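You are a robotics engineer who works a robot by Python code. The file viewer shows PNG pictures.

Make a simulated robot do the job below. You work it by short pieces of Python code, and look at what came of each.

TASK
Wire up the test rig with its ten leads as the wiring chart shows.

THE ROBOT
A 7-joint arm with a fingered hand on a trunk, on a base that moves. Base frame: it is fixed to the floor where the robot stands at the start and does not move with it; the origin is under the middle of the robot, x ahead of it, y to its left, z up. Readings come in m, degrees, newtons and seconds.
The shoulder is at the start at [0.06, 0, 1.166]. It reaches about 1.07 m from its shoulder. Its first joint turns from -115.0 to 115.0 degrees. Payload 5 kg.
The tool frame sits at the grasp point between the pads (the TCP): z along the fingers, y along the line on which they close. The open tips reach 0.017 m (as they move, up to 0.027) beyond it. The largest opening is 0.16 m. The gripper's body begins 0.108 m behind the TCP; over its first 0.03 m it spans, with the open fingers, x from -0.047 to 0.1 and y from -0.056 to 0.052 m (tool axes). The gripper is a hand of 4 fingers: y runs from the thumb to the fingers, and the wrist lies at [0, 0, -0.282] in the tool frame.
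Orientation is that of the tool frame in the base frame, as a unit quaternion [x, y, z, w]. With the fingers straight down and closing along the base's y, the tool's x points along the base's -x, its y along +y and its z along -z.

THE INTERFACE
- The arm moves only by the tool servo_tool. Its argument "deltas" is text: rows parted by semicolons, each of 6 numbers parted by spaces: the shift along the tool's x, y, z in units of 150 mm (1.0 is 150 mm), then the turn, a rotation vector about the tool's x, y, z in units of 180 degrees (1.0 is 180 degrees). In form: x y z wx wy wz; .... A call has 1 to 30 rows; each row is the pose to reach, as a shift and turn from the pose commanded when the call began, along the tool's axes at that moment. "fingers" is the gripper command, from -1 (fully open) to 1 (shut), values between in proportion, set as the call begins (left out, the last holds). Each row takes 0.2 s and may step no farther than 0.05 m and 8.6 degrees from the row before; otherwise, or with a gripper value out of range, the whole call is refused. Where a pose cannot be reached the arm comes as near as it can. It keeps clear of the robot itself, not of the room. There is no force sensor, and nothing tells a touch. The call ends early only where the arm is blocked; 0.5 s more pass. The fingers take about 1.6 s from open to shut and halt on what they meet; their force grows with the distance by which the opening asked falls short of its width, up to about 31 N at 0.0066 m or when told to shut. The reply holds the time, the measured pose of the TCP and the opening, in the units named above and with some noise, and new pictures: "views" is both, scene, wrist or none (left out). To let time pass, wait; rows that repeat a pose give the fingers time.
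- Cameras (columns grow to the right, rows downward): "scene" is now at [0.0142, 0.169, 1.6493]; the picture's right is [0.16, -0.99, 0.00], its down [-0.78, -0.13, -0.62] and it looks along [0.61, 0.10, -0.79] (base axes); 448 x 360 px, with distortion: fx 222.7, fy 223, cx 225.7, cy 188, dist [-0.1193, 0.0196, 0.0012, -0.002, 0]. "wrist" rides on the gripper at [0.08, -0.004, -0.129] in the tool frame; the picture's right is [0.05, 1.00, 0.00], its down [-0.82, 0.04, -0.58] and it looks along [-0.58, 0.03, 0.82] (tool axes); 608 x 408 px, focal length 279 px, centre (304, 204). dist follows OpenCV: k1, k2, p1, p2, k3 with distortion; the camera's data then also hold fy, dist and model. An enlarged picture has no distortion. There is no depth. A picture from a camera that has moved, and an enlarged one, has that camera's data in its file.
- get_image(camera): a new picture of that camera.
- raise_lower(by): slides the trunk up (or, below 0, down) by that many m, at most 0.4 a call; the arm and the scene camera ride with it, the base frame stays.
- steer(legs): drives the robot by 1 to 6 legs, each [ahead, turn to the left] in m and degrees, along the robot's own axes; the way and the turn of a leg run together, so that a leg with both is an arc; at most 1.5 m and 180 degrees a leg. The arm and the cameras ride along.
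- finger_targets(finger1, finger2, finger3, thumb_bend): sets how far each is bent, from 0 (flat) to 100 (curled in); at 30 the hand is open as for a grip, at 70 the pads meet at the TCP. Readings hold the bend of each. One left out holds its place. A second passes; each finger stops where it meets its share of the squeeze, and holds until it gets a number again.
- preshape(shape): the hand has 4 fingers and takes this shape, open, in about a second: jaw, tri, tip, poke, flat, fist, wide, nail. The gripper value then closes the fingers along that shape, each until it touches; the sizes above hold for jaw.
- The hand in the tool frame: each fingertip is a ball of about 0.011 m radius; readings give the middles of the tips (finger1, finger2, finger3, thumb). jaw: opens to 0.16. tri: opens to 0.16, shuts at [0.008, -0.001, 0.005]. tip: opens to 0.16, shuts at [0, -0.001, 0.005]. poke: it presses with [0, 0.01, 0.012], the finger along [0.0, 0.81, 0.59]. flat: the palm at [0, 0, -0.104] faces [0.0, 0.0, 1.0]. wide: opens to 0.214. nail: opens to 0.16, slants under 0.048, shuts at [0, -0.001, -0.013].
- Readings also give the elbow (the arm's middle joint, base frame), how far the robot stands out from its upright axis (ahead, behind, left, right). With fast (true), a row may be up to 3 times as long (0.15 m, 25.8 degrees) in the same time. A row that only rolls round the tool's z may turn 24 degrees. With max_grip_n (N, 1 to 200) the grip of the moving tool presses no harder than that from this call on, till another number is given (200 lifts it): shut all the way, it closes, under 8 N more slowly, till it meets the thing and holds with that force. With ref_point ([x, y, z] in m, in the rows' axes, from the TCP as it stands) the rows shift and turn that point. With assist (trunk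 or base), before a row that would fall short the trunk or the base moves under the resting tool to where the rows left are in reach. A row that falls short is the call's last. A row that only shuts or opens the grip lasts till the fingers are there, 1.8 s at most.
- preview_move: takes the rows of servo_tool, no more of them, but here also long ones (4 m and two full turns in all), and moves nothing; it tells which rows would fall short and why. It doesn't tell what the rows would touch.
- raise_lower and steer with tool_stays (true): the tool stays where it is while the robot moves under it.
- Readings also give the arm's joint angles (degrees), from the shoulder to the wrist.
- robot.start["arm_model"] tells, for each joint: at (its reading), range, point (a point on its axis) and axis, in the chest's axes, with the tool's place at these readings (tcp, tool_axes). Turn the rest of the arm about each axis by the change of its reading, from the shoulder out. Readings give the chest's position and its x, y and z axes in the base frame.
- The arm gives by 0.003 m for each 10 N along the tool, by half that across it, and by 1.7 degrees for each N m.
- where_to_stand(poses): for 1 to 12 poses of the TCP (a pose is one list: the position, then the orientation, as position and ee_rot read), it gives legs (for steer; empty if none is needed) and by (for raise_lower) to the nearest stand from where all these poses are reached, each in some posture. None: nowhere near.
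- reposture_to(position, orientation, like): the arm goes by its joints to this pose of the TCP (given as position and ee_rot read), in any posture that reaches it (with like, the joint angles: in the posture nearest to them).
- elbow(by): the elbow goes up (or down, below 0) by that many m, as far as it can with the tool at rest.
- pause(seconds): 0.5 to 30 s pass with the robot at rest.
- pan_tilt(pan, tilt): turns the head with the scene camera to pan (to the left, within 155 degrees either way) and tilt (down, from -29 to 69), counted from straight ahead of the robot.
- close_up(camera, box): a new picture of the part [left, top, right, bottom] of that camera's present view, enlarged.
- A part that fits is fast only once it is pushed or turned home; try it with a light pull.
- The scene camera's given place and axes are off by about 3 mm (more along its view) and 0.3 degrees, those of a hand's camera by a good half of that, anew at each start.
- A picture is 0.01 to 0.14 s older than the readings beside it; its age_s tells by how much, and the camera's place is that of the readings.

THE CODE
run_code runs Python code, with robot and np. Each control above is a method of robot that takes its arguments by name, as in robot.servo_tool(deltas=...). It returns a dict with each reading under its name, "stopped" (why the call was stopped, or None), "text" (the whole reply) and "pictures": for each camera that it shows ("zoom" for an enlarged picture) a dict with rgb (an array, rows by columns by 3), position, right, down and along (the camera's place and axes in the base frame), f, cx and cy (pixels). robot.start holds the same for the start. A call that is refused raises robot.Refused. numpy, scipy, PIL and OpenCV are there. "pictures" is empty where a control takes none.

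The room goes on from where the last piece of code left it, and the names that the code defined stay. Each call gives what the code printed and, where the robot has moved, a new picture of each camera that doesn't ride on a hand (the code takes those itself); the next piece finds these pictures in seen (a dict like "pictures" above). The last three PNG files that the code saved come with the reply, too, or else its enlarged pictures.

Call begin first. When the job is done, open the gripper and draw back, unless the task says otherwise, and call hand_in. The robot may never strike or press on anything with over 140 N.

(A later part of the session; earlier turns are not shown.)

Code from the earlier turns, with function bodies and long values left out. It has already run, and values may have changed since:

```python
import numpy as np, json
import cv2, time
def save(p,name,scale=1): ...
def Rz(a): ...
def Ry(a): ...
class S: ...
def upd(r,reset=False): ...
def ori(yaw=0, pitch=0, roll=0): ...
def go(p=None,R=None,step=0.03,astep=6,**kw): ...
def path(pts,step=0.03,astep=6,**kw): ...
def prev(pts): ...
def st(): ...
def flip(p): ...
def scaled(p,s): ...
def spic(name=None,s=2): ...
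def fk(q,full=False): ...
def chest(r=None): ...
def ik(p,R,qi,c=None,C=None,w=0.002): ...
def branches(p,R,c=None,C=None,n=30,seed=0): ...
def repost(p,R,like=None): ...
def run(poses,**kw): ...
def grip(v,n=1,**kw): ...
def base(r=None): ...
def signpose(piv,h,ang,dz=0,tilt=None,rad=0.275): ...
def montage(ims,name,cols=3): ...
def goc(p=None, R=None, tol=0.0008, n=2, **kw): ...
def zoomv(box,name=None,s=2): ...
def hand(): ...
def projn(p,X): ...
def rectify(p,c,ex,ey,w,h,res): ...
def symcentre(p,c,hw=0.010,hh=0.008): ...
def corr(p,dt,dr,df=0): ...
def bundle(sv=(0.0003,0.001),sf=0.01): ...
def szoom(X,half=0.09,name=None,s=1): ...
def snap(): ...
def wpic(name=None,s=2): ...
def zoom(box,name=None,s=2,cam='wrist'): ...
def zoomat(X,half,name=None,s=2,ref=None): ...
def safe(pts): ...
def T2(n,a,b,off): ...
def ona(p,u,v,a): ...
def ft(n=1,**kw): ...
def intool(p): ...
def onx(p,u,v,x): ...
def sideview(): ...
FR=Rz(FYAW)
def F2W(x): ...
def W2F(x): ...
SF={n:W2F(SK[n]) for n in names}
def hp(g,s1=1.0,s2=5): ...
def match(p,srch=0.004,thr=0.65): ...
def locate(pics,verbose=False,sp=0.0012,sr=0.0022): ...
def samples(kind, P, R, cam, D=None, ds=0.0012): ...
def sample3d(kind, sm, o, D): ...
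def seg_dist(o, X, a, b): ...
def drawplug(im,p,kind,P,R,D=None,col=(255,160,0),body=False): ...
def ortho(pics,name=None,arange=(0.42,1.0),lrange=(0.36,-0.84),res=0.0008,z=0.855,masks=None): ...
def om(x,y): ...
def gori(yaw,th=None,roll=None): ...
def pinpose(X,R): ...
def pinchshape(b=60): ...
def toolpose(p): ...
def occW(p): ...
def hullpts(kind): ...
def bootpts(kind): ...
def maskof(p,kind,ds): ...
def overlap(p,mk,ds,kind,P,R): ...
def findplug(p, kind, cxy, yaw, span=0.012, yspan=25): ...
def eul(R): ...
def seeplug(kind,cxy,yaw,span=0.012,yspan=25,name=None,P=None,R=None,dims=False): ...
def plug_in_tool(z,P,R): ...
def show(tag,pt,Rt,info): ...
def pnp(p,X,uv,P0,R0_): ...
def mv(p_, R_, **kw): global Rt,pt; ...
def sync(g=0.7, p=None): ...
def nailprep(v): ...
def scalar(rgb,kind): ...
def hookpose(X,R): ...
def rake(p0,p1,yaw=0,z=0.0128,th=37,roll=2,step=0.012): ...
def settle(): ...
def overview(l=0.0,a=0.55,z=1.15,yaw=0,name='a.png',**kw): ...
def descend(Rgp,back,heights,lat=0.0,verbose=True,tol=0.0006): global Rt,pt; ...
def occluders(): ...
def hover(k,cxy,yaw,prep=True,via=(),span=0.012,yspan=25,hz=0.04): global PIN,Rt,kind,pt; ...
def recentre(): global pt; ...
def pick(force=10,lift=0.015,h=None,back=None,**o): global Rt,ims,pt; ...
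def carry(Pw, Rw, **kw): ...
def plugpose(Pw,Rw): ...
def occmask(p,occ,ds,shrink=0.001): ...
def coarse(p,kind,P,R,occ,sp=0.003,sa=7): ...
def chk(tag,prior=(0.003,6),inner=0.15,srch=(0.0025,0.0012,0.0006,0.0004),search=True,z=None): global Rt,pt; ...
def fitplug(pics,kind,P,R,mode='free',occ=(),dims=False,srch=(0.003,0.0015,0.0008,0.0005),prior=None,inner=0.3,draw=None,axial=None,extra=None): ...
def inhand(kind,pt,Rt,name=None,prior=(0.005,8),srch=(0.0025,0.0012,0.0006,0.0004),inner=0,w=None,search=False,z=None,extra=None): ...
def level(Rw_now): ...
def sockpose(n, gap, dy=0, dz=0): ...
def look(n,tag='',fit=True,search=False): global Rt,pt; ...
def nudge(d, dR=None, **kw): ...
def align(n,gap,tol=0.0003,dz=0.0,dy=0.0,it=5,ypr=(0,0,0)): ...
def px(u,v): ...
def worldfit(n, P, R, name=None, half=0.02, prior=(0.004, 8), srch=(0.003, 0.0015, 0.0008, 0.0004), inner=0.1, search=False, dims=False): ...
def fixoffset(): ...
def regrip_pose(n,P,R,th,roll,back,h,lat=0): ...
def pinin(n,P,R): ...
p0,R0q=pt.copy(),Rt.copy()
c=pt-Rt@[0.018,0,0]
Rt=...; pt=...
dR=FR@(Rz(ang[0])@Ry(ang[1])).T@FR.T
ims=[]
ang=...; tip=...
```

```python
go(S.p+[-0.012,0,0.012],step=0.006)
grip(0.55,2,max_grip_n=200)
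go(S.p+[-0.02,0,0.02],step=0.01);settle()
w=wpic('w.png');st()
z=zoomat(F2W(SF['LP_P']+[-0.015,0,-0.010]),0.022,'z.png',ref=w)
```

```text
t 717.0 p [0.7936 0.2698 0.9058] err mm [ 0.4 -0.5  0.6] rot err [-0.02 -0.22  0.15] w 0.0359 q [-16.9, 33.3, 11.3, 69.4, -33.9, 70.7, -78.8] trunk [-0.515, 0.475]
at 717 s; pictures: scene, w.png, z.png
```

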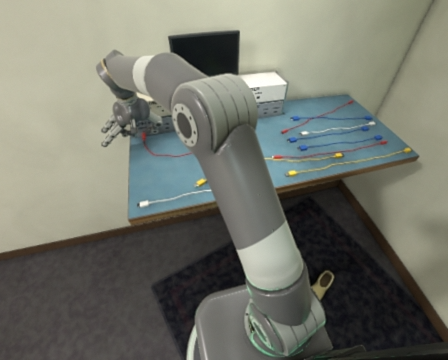

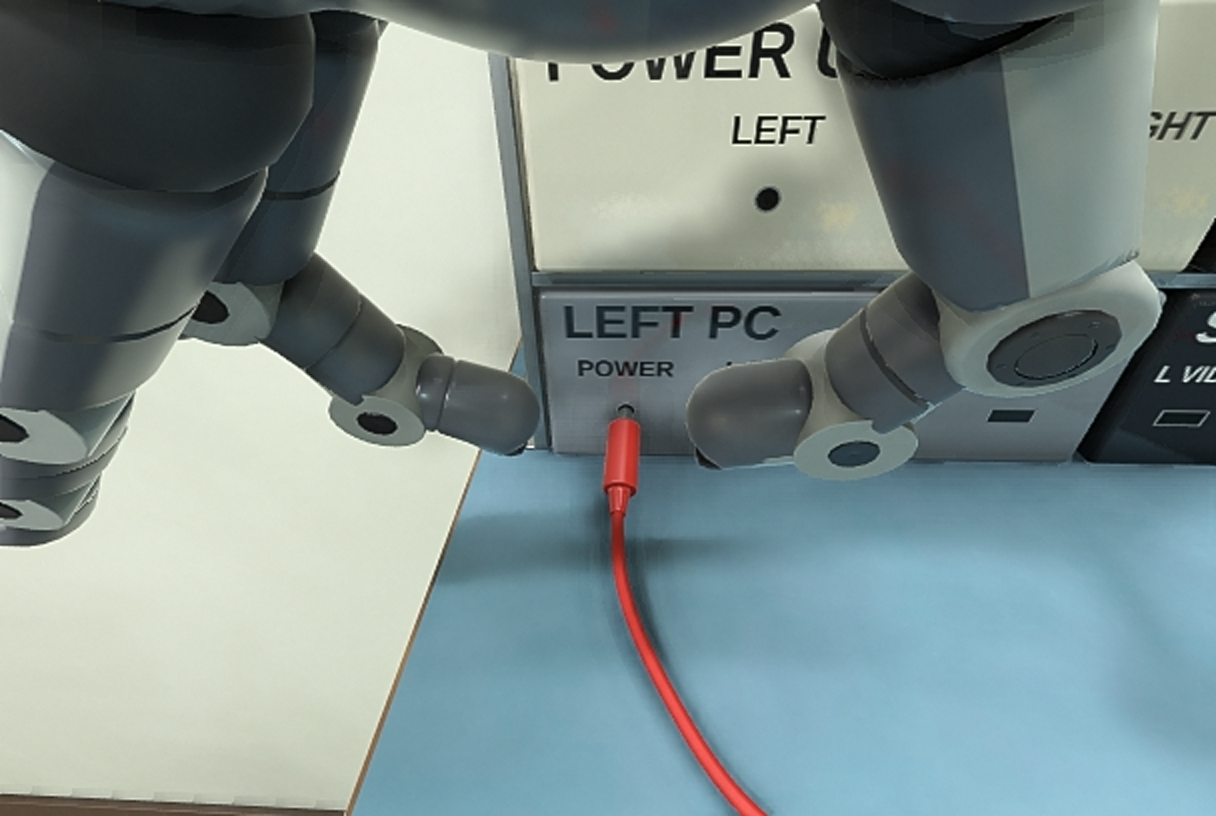

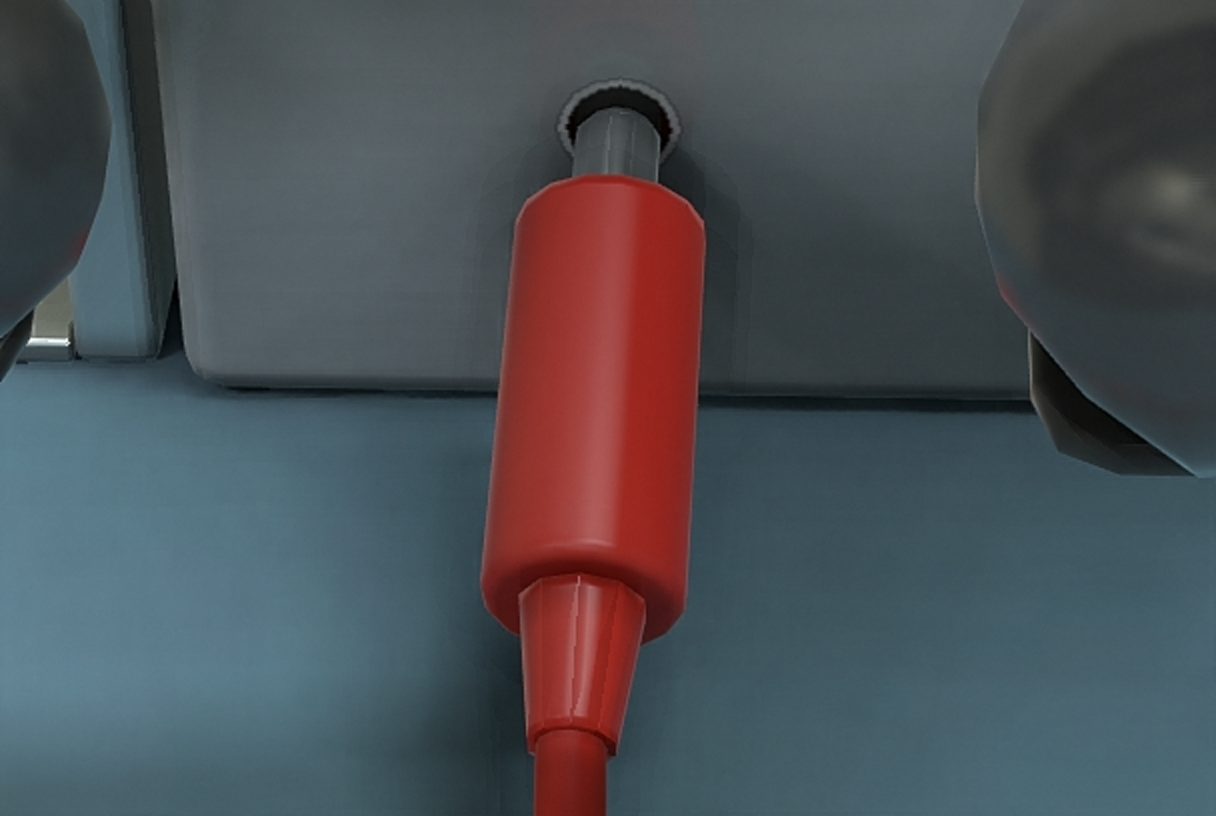

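```python
views=[]
def sockview(n,X,half=0.022):
    settle();w=wpic();zm=zoom([400,90,880,412],None,1);z=zoomat(X,half,ref=w,s=1)
    for q in (zm,z):
        for k_ in('position','right','down','along'): q[k_]=w[k_]
    dt,dr_,N=locate([w,zm,z],verbose=True);S.w=w
    return corr(z,dt,dr_)
Xc=F2W(SF['LP_P']+[-0.018,0,-0.005])
views.append(sockview('LP_P',Xc))
pts=[(np.array([0.77,0.33,0.93]),ori(-20,30,0)),(np.array([0.80,0.37,0.90]),ori(-65,42,0))]
if safe(pts):
    path(pts);views.append(sockview('LP_P',Xc));save(S.w,'w.png');save(views[-1],'z.png',2);st()
```

```text
locate n 21 rms 0.86 [0.19 1.45 0.18] [-0.03 -0.07 -0.13]
PREVIEW would fall short: row 2 (row 2: the arm is stretched; short by 0.016 m and 14.0 degrees; no clear posture reaches the last pose from here; it does with the base 0.2 m ahead and 0.0 to the left; it does with the tool turned by [23.0, 14.0, 14.0] degrees about the base axes; with assist the robot looks for a place from which the rows are in reach)
at 717 s; pictures: scene, 1241_zoom.png, 1242_zoom.png
```

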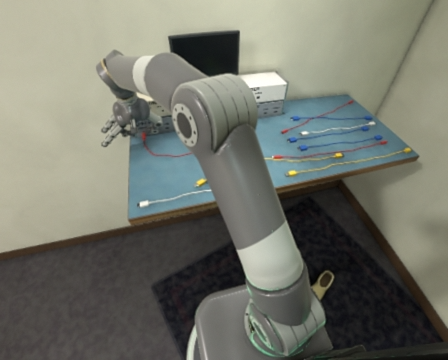

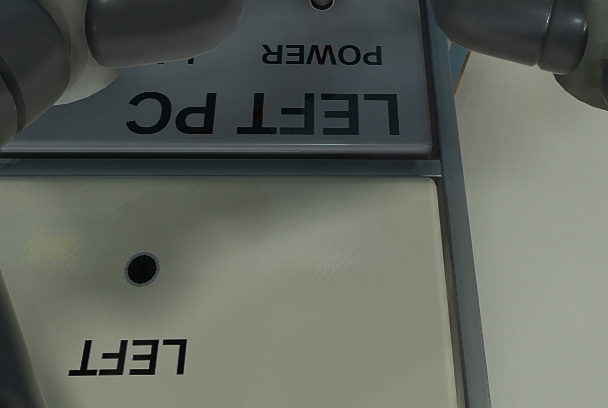

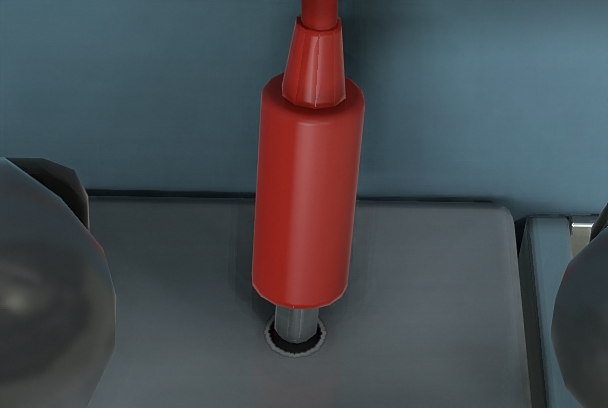

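```python
pts=[(np.array([0.77,0.25,0.92]),ori(10,30,0)),(np.array([0.775,0.19,0.905]),ori(55,40,0))]
if safe(pts):
    path(pts);views.append(sockview('LP_P',Xc));save(S.w,'w.png');save(views[-1],'z.png',2);st()
```

```text
locate n 35 rms 0.86 [ 0.77  0.66 -1.61] [-0.09 -0.04 -0.05]
t 720.6 p [0.7746 0.19   0.9031] err mm [-0.4 -0.  -1.9] rot err [ 0.34  0.21 -0.01] w 0.0359 q [30.9, 28.6, 46.5, 94.2, 2.8, 43.6, -158.3] trunk [-0.515, 0.475]
at 721 s; pictures: scene, w.png, z.png
```

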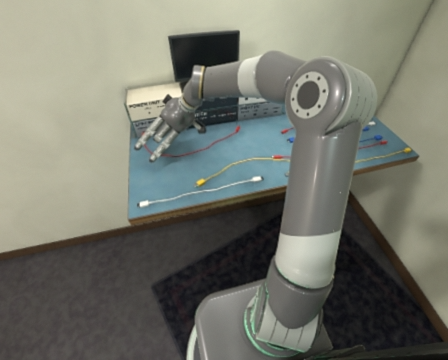

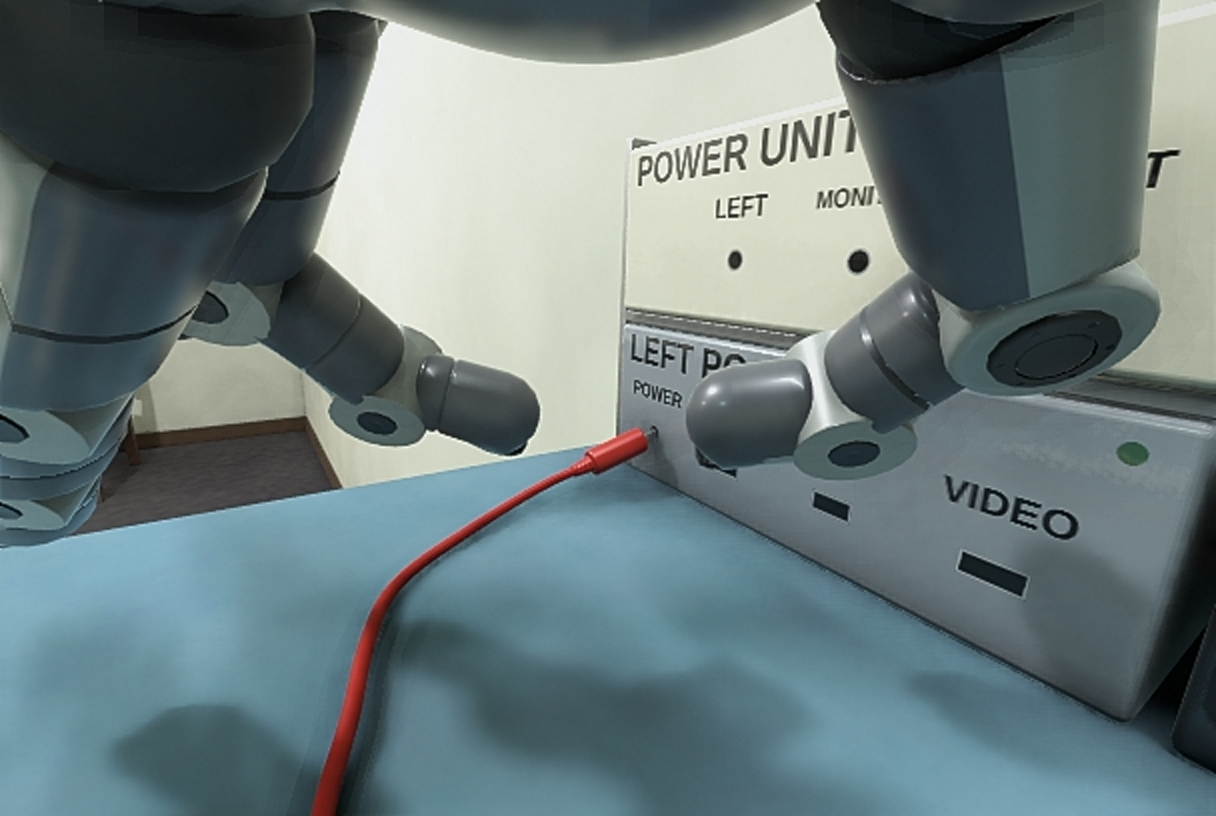

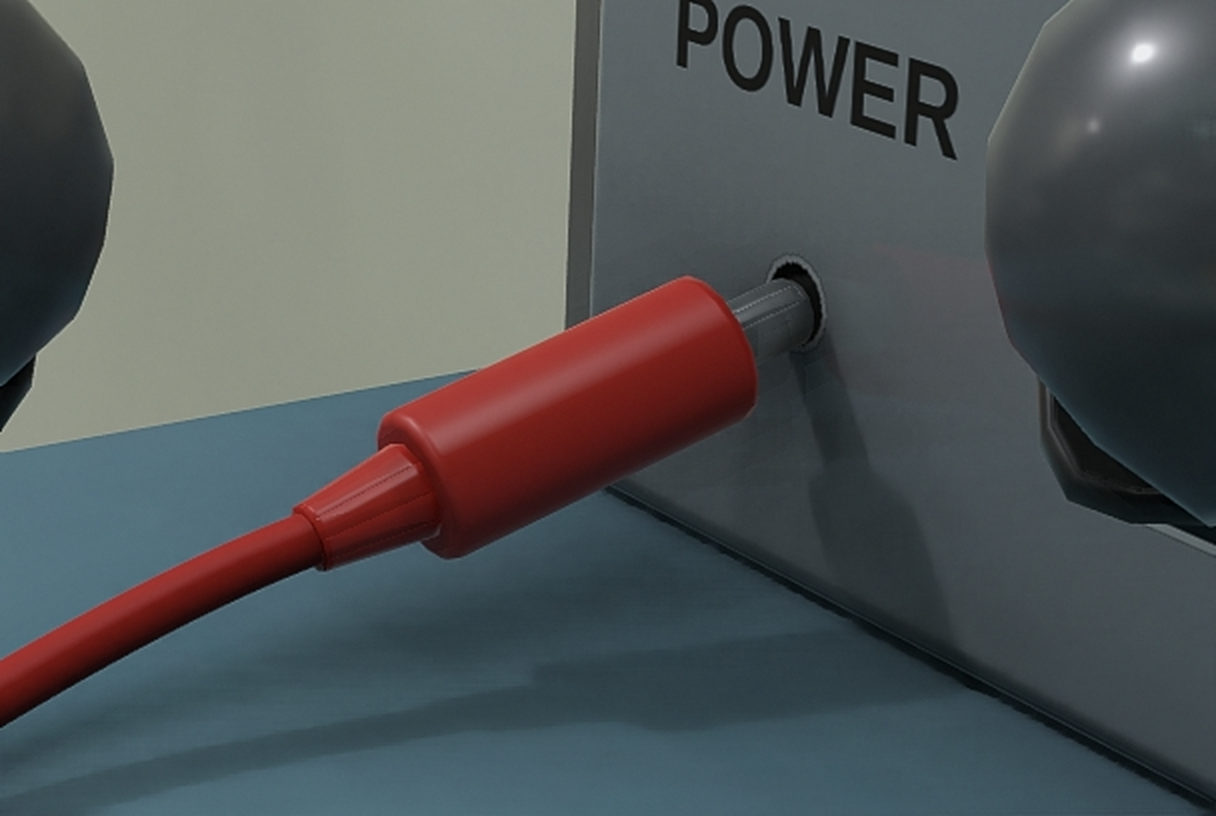

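```python
dr=[]
Pw=F2W(SF['LP_P']+[-0.008,0.0008,-0.003]);Rw=FR@Rz(-3)@Ry(-17)
Pw,Rw,info=fitplug(views,'red',Pw,Rw,occ=(),srch=(0.004,0.003,0.0015,0.0008,0.0004),inner=0.1,dims=True,draw=dr)
P=W2F(Pw)-SF['LP_P'];R=FR.T@Rw
print(info,'shoulder',(P*1e3).round(2),'tip',((P+R@[0.009,0,0])*1e3).round(2),eul(R).round(1))
for im,v in zip(dr,views):
    for r_ in (0.0035,):
        c=np.array([projn(v,F2W(SF['LP_P']+[0,r_*np.cos(a),r_*np.sin(a)])) for a in np.linspace(0,2*np.pi,40)])
        cv2.polylines(im,[(c*16).astype(np.int32)],True,(0,255,255),1,cv2.LINE_AA,4)
from PIL import Image
Image.fromarray(cv2.resize(dr[1],None,fx=2,fy=2,interpolation=cv2.INTER_CUBIC)).save('a.png')
Image.fromarray(cv2.resize(dr[0],None,fx=2,fy=2,interpolation=cv2.INTER_CUBIC)).save('b.png')
```

```text
{'n': 214, 'inl': 206, 'rms': 0.051, 'D': {'L': 27.04, 'W': 11.78, 'H': 11.78}} shoulder [-7.9   0.35 -2.53] tip [ 0.76 -0.   -0.09] [ -2.3 -15.7  -0.2]
at 721 s; pictures: a.png, b.png
```

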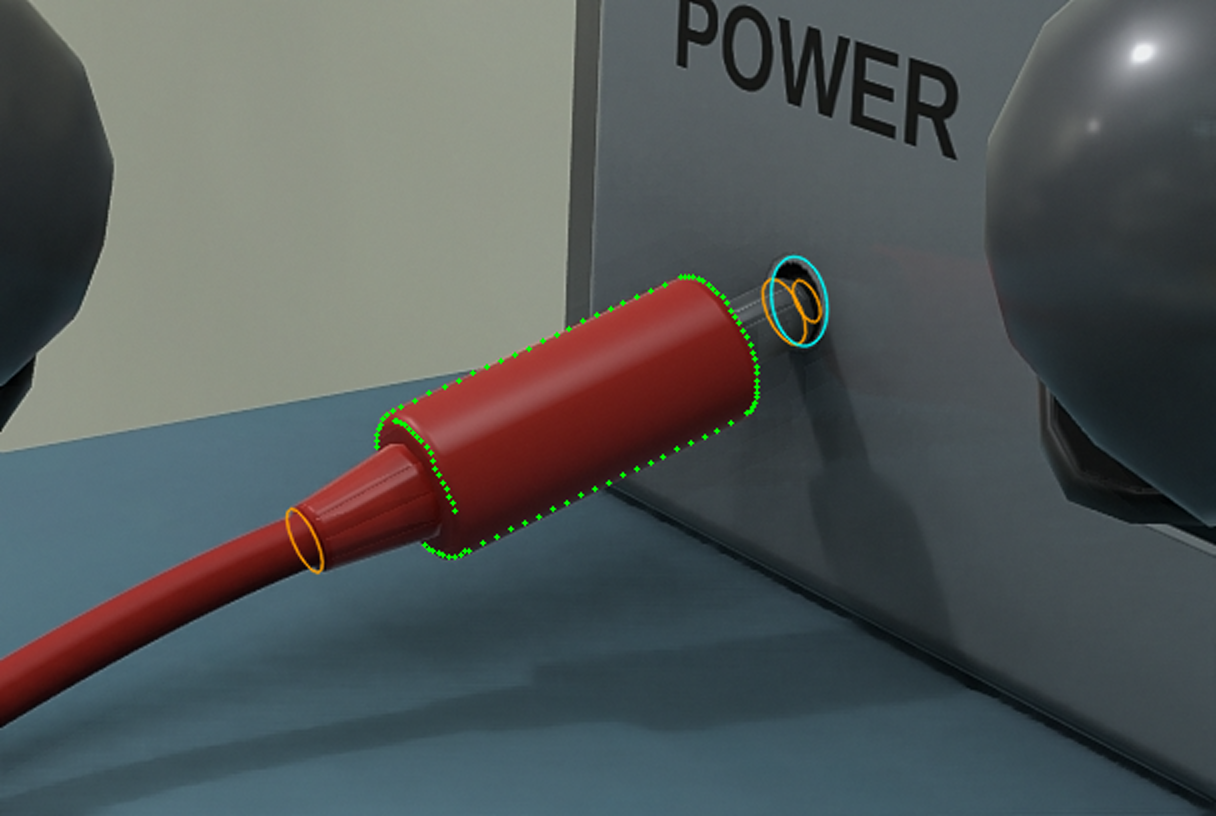

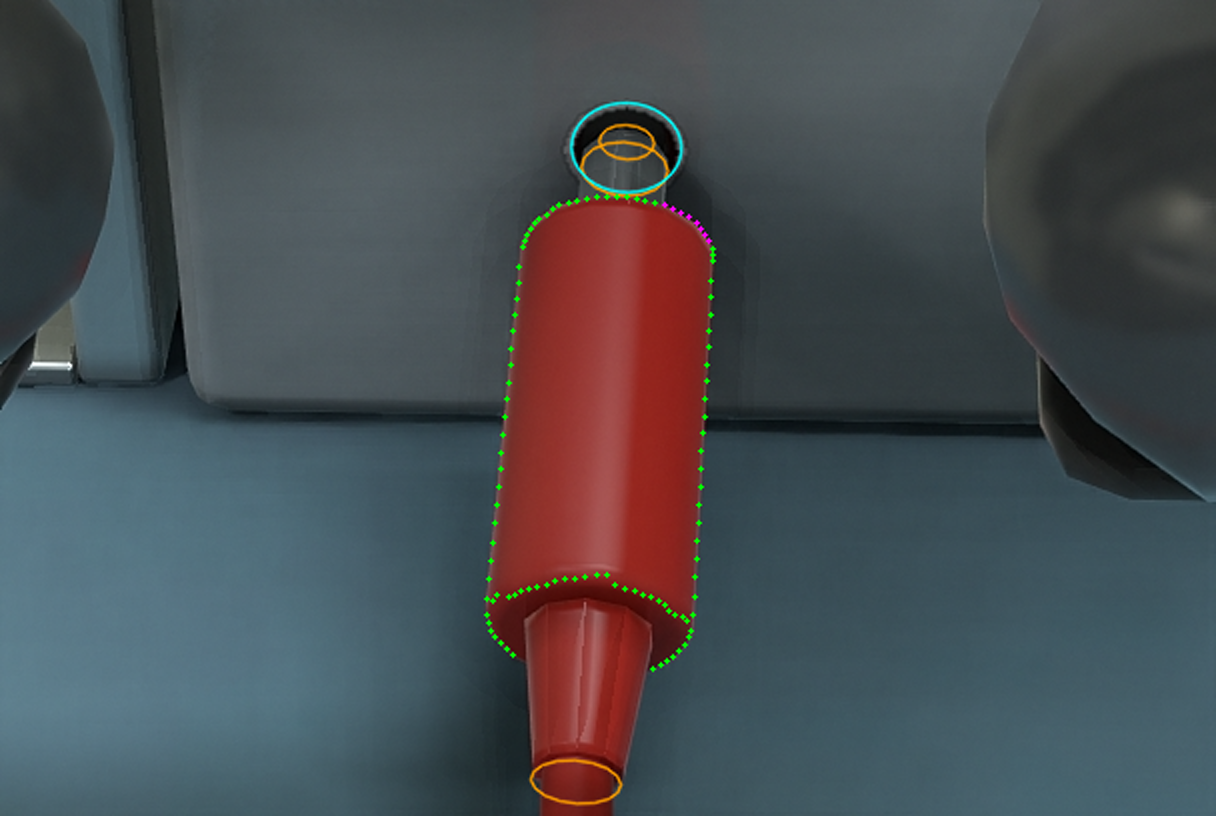

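```python
Pq,Rq=P.copy(),R.copy()
grip(0.70,1)
PIN=np.array([0,-0.003,-0.001])
tgt=regrip_pose('LP_P',Pq,Rq,25,2,-0.006,0.018)
pts=[(np.array([0.77,0.25,0.92]),ori(10,35,0)),tgt]
if safe(pts): path(pts)
ims=[]
def fix(n,X=None,half=0.02):
    settle();w=wpic();zm=zoom([400,90,880,412],None,1)
    z=zoomat(F2W(SF[n]+[-0.022,0,-0.003]) if X is None else X,half,ref=w,s=1)
    for q in (zm,z):
        for k_ in('position','right','down','along'): q[k_]=w[k_]
    dt,dr_,N=locate([w,zm,z]);S.z=corr(z,dt,dr_);S.w=w;S.wc=corr(w,dt,dr_);S.t,S.Rt=toolpose(S.z);return N
fix('LP_P');fixoffset();print(pinin('LP_P',Pq,Rq))
go(*regrip_pose('LP_P',Pq,Rq,25,2,-0.006,0.004),step=0.006)
fix('LP_P');fixoffset();print(pinin('LP_P',Pq,Rq));ims.append(S.z['rgb'])
go(*regrip_pose('LP_P',Pq,Rq,25,2,-0.006,-0.003),step=0.004)
fix('LP_P');print(pinin('LP_P',Pq,Rq));ims.append(S.z['rgb'])
print(S.last['fingertips'])
montage(ims,'a.png',2);save(S.w,'w.png')
```

```text
[-34.1   1.1  17. ]
[-32.2  -0.2   4.5]
[-33.3   0.1  -3. ]
[[0.0297, 0.1255, -0.0157], [0.0006, 0.0218, -0.0122], [-0.0296, 0.123, -0.0129], [-0.0001, -0.0237, -0.0141]]
at 728 s; pictures: scene, a.png, w.png
```

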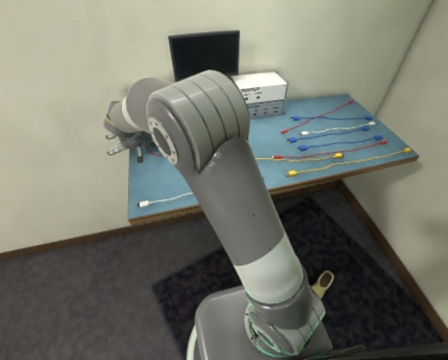

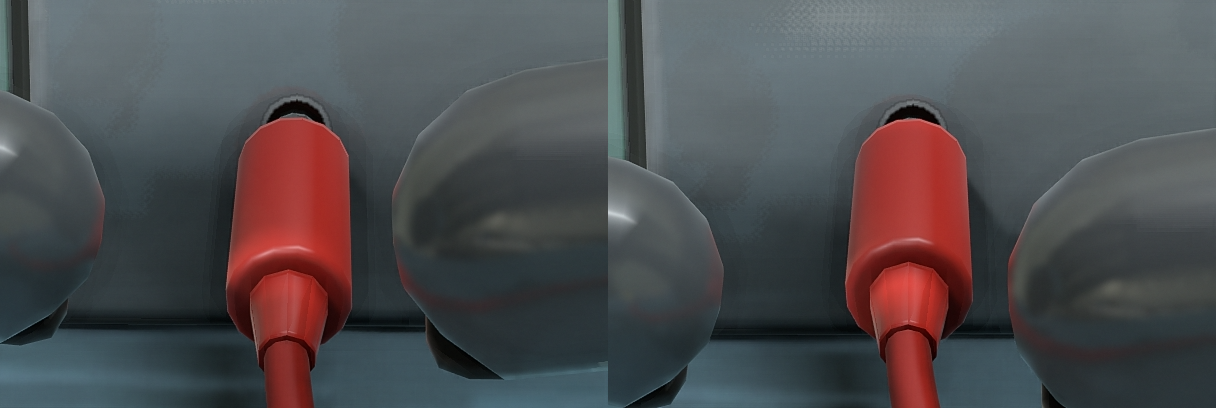

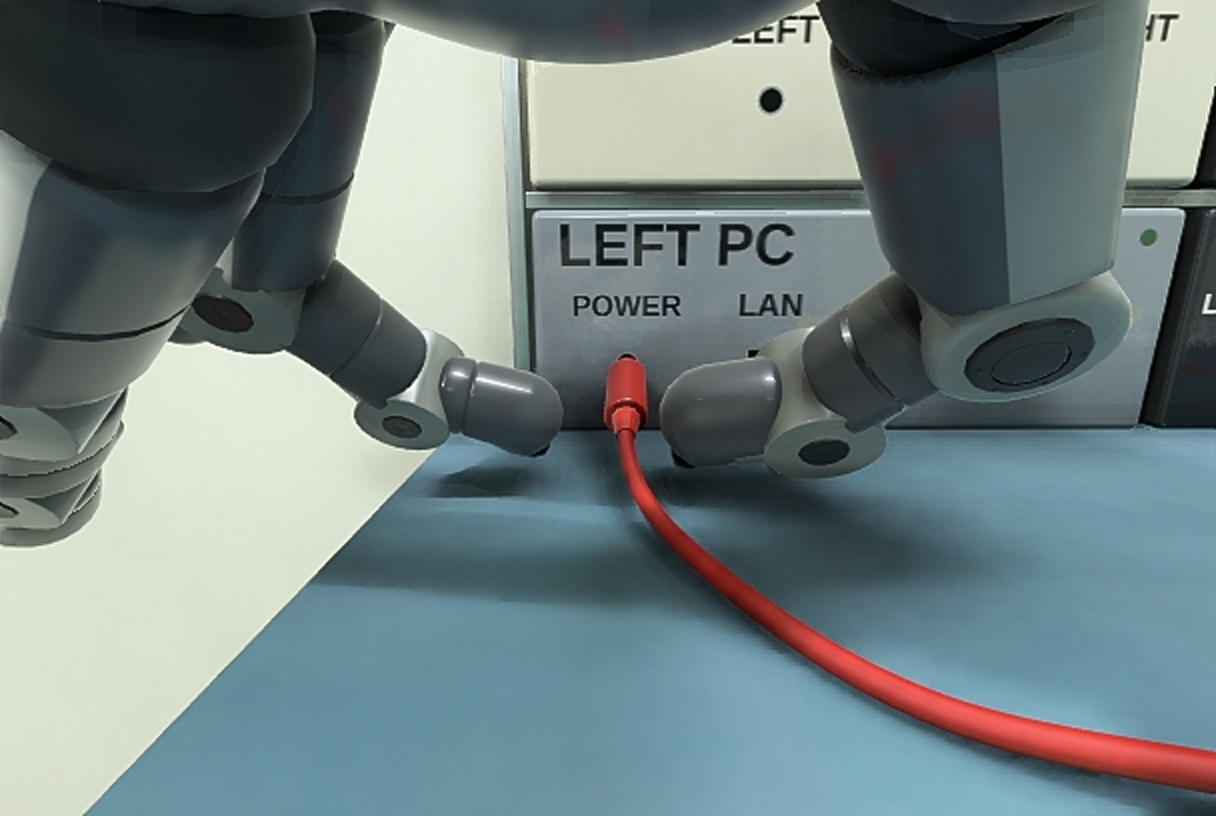

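```python
ims=[]
for v in (0.85,0.90,0.95):
    grip(v,2,max_grip_n=5);fix('LP_P',F2W(SF['LP_P']+[-0.033,0,-0.008]));ims.append(S.z['rgb']);print(v,S.last['gripper_width'],S.last['fingertips'],pinin('LP_P',Pq,Rq))
montage(ims,'a.png',2)
```

```text
0.85 0.0113 [[0.0297, 0.1255, -0.0157], [-0.0002, 0.0163, -0.0113], [-0.0303, 0.1235, -0.014], [-0.0003, -0.0185, -0.014]] [-33.3   0.1  -2.9]
0.9 0.0073 [[0.0297, 0.1255, -0.0157], [0.0005, 0.0142, -0.0119], [-0.0304, 0.1231, -0.0129], [0.0005, -0.0173, -0.0129]] [-33.2   0.1  -3. ]
0.95 0.0041 [[0.0298, 0.1242, -0.0153], [-0.0001, 0.0128, -0.0125], [-0.0298, 0.1216, -0.0119], [0.0001, -0.0148, -0.0139]] [-33.2   0.1  -3. ]
at 733 s; pictures: scene, a.png
```

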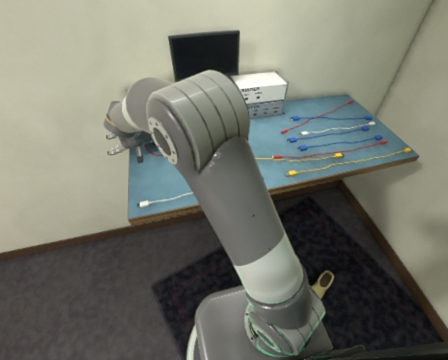

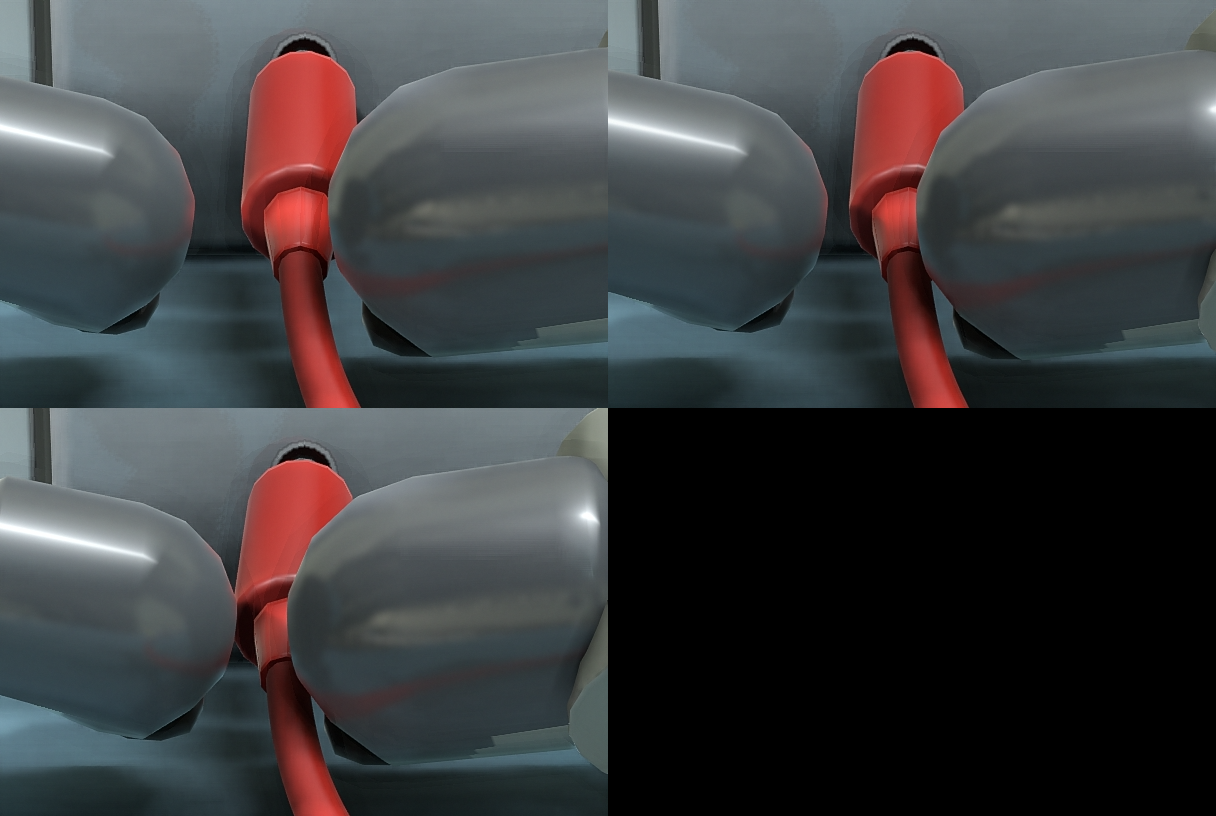

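```python
ims=[]
PIN=np.array([0,-0.0015,-0.001])
go(S.p+S.R@[0,-0.0015,0],step=0.002)
fix('LP_P',F2W(SF['LP_P']+[-0.033,0,-0.008]));ims.append(S.z['rgb']);print(pinin('LP_P',Pq,Rq))
grip(1.0,2,max_grip_n=5);fix('LP_P',F2W(SF['LP_P']+[-0.033,0,-0.008]));ims.append(S.z['rgb']);print(S.last['gripper_width'],S.last['fingertips'],pinin('LP_P',Pq,Rq))
montage(ims,'a.png',2)
```

```text
[-33.4  -0.2  -3.1]
0.0001 [[0.0304, 0.1011, 0.0023], [0.0002, 0.0103, -0.0111], [-0.0298, 0.1066, -0.001], [-0.0001, -0.0128, -0.0141]] [-33.7  -0.2  -2.3]
at 735 s; pictures: scene, a.png
```

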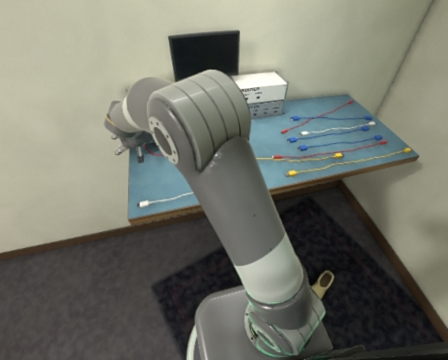

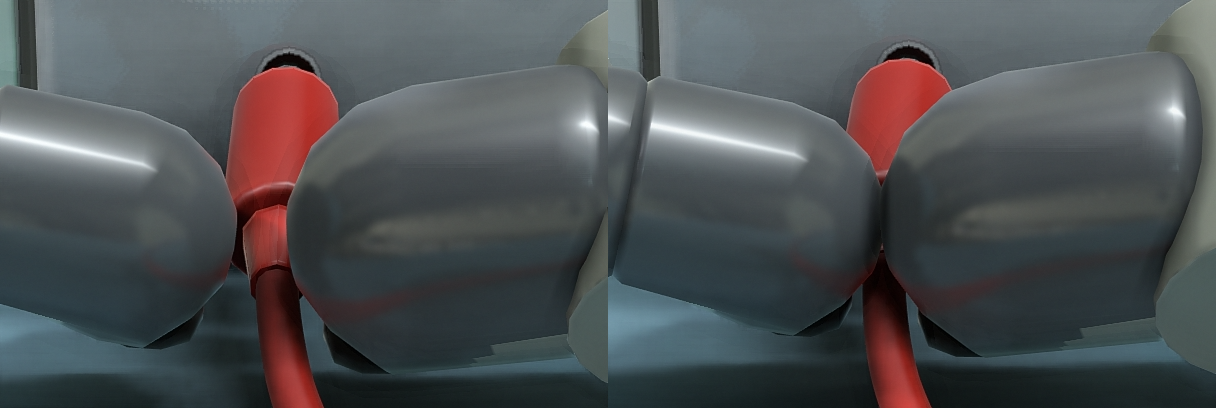

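```python
ims=[];print(S.last['bend'])
b=S.last['bend']
for d in (3,6):
    ft(1,thumb_bend=b[3]+d);fix('LP_P',F2W(SF['LP_P']+[-0.033,0,-0.008]));ims.append(S.z['rgb']);print(S.last['bend'],S.last['fingertips'],pinin('LP_P',Pq,Rq))
montage(ims,'a.png',2);save(S.w,'w.png')
```

```text
[22.0, 74.0, 17.0, 85.0]
[23.0, 74.0, 21.0, 84.0] [[0.0305, 0.0996, 0.0026], [0.0002, 0.0103, -0.0111], [-0.0298, 0.1023, 0.0014], [-0.0004, -0.0118, -0.012]] [-33.8  -0.2  -2.2]
[23.0, 74.0, 21.0, 83.0] [[0.0305, 0.0996, 0.0026], [0.0002, 0.0103, -0.0111], [-0.0298, 0.1023, 0.0014], [-0.0004, -0.0117, -0.0123]] [-34.   -0.3  -2.1]
at 738 s; pictures: scene, a.png, w.png
```

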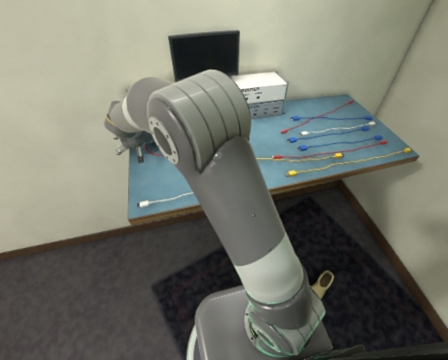

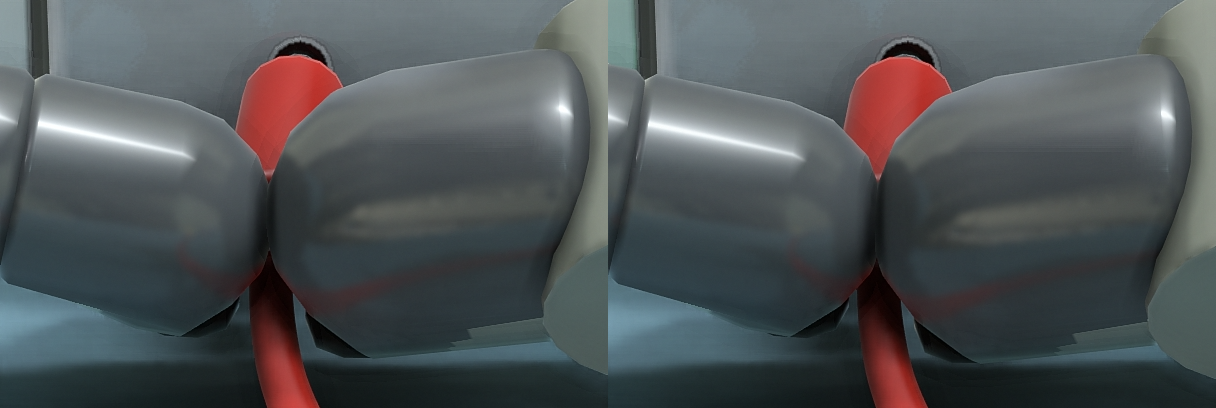

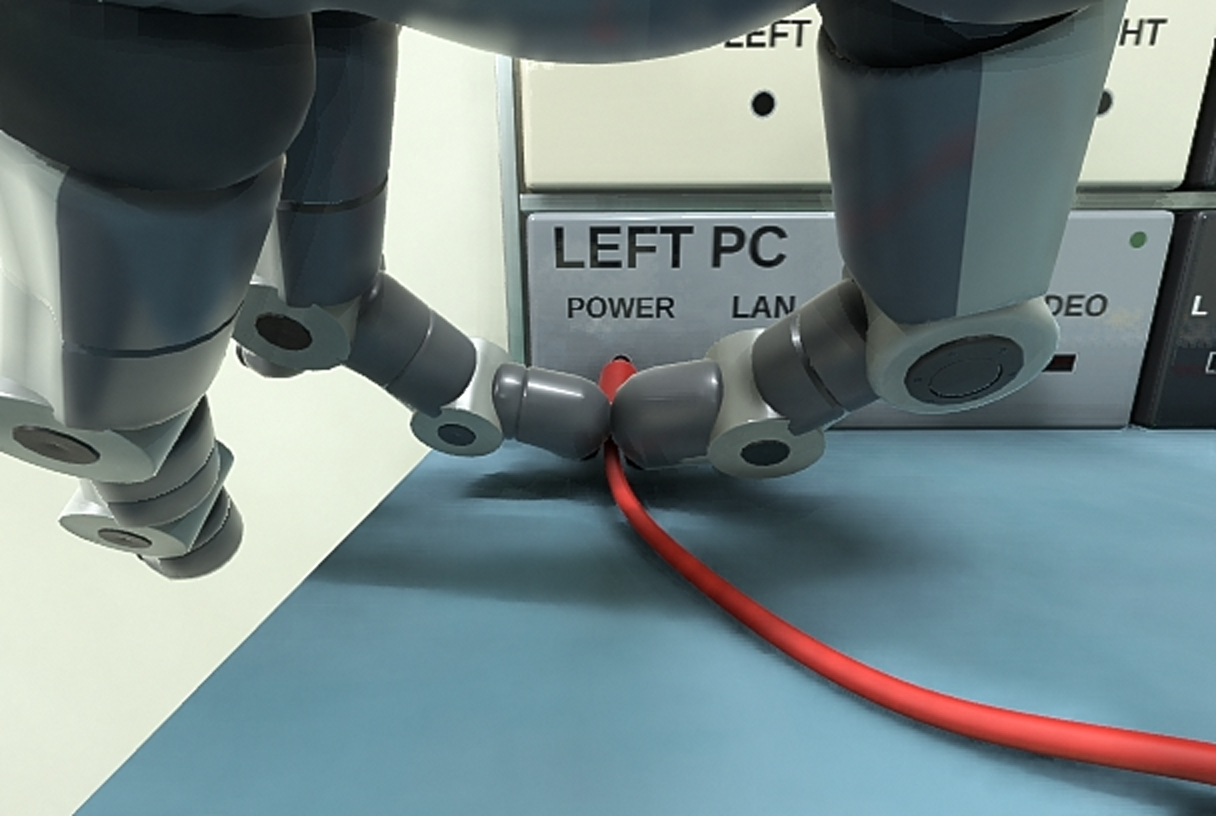

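```python
ims=[]
def turn_about(c,dR,d=(0,0,0),**kw):
    return go(c+dR@(S.p-c)+FR@np.array(d,float),dR@S.R,**kw)
c=F2W(SF['LP_P']+[0.0008,0,0])
for k in range(3):
    turn_about(c,FR@Rz(0.8)@Ry(5.2)@FR.T,(0.0005,0,0),step=0.002,astep=2)
    fix('LP_P',F2W(SF['LP_P']+[-0.028,0,-0.003]));ims.append(S.z['rgb'])
    print(S.last['fingertips'][1::2],((W2F(S.t+S.Rt@PIN)-SF['LP_P'])*1e3).round(1),(FR.T@(S.t-S.p)*1e3).round(1))
montage(ims,'a.png',2);save(S.w,'w.png')
```

```text
[[-0.0003, 0.0081, -0.0121], [0.0009, -0.0114, -0.0133]] [-40.1   0.4 -10.6] [-0.6 -0.7  0.1]
[[-0.0003, 0.0081, -0.0121], [0.0009, -0.0114, -0.0133]] [-40.2   0.5  -6.7] [-0.4  0.1  0.3]
[[-0.0003, 0.0081, -0.0121], [0.0009, -0.0114, -0.0133]] [-39.6   0.4  -3.7] [ 0.2  0.5 -0.4]
at 743 s; pictures: scene, a.png, w.png
```

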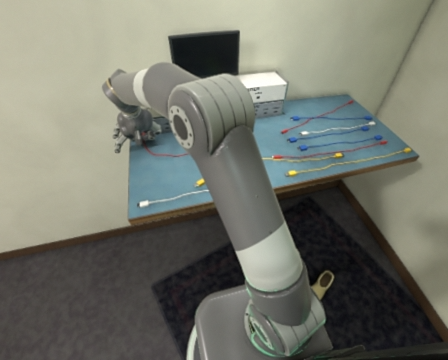

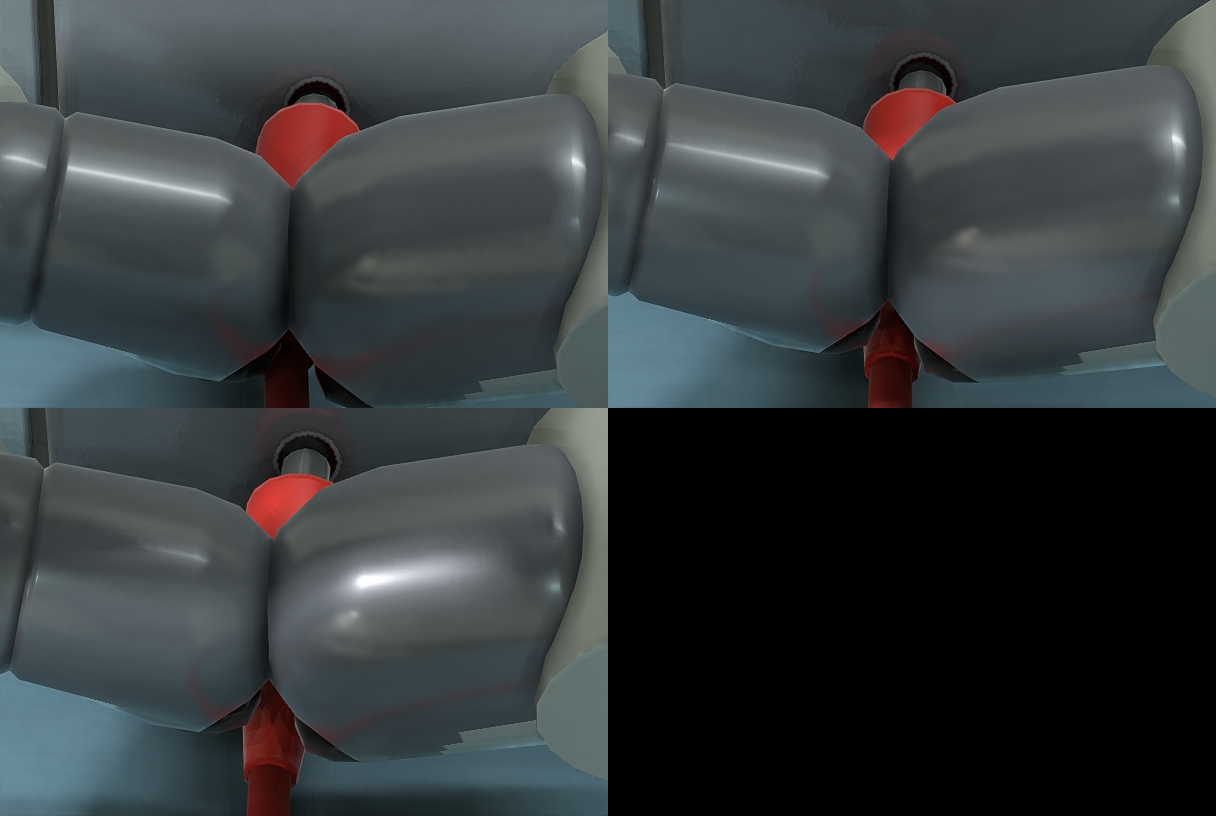

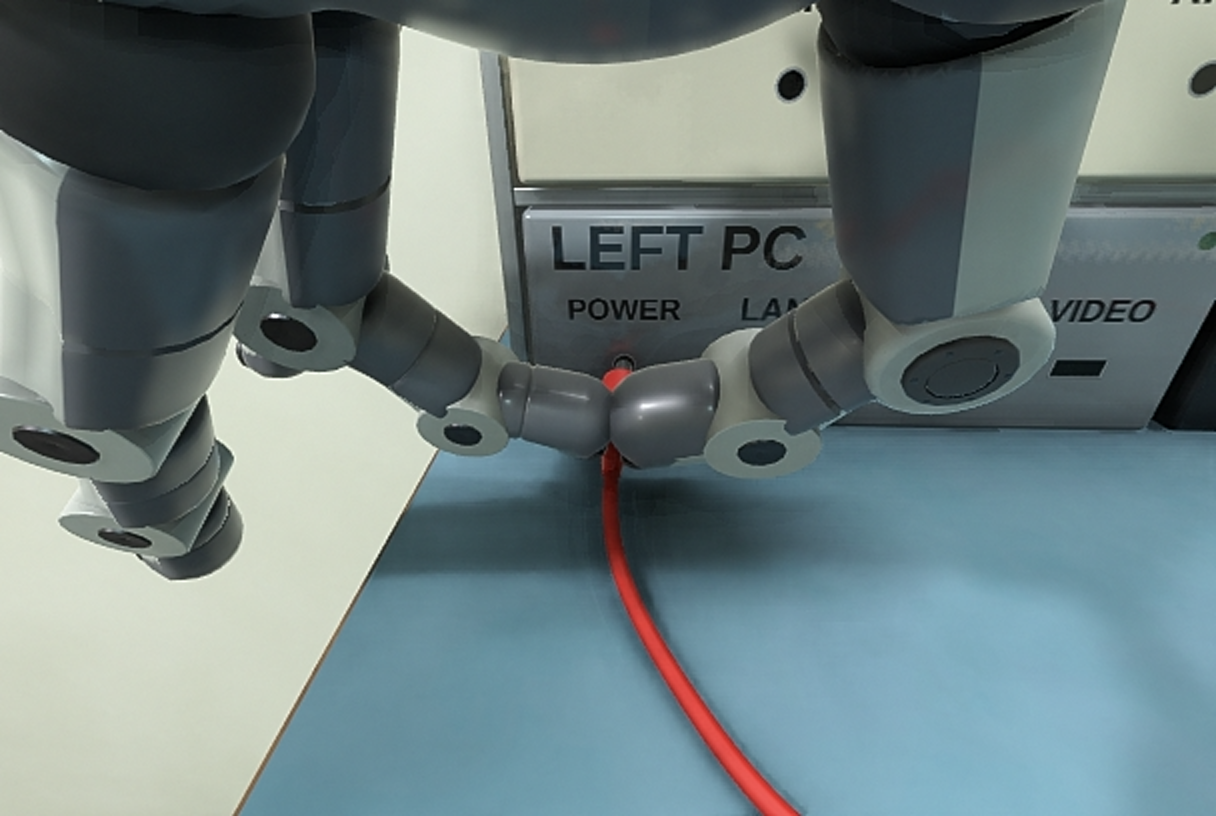

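```python
go(S.p+[-0.012,0,0.025],step=0.008)
go(S.p+[-0.04,0,0.02],step=0.02)
upd(robot.preshape(shape='tip'));grip(0.72,2,max_grip_n=200);print(S.last['bend'],S.last['fingertips'],S.last['gripper_width'])
for k in range(6):
    ft(1,finger3=100,finger1=0)
    if S.last['bend'][2]>=99: break
print(k,S.last['bend'],S.last['fingertips'])
wpic('w.png')
ims=[]
ft(1,finger2=70,thumb_bend=70);print(S.last['bend'],S.last['fingertips']);ims.append(cv2.resize(wpic()['rgb'],(608,408),interpolation=cv2.INTER_AREA))
ft(1,finger2=66,thumb_bend=66);print(S.last['bend'],S.last['fingertips'])
ft(1,finger2=62,thumb_bend=62);print(S.last['bend'],S.last['fingertips'])
ft(1,finger2=58,thumb_bend=58);print(S.last['bend'],S.last['fingertips']);ims.append(cv2.resize(wpic()['rgb'],(608,408),interpolation=cv2.INTER_AREA))
montage(ims,'a.png',2)
```

```text
[1.0, 66.0, 3.0, 64.0] [[0.0295, 0.1237, -0.0137], [-0.0003, 0.0182, 0.0058], [-0.0297, 0.1217, -0.0118], [0.0004, -0.0229, 0.0034]] 0.0211
4 [0.0, 64.0, 100.0, 65.0] [[0.0297, 0.125, -0.0156], [-0.0001, 0.0224, 0.0057], [-0.0304, -0.0248, -0.0528], [0.0004, -0.0239, 0.0046]]
[0.0, 70.0, 100.0, 70.0] [[0.0297, 0.125, -0.0156], [0.0002, 0.0113, 0.0068], [-0.0304, -0.0248, -0.0528], [0.0001, -0.013, 0.004]]
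[0.0, 66.0, 100.0, 67.0] [[0.0297, 0.125, -0.0156], [-0.0009, 0.018, 0.0076], [-0.0304, -0.0248, -0.0528], [-0.0005, -0.0194, 0.004]]
[0.0, 62.0, 100.0, 62.0] [[0.0297, 0.125, -0.0156], [0.0004, 0.0259, 0.0074], [-0.0304, -0.0248, -0.0528], [-0.0001, -0.0291, 0.0041]]
[0.0, 57.0, 100.0, 58.0] [[0.0297, 0.125, -0.0156], [-0.0003, 0.035, 0.0076], [-0.0304, -0.0248, -0.0528], [0.0, -0.0383, 0.0053]]
at 759 s; pictures: scene, w.png, a.png
```

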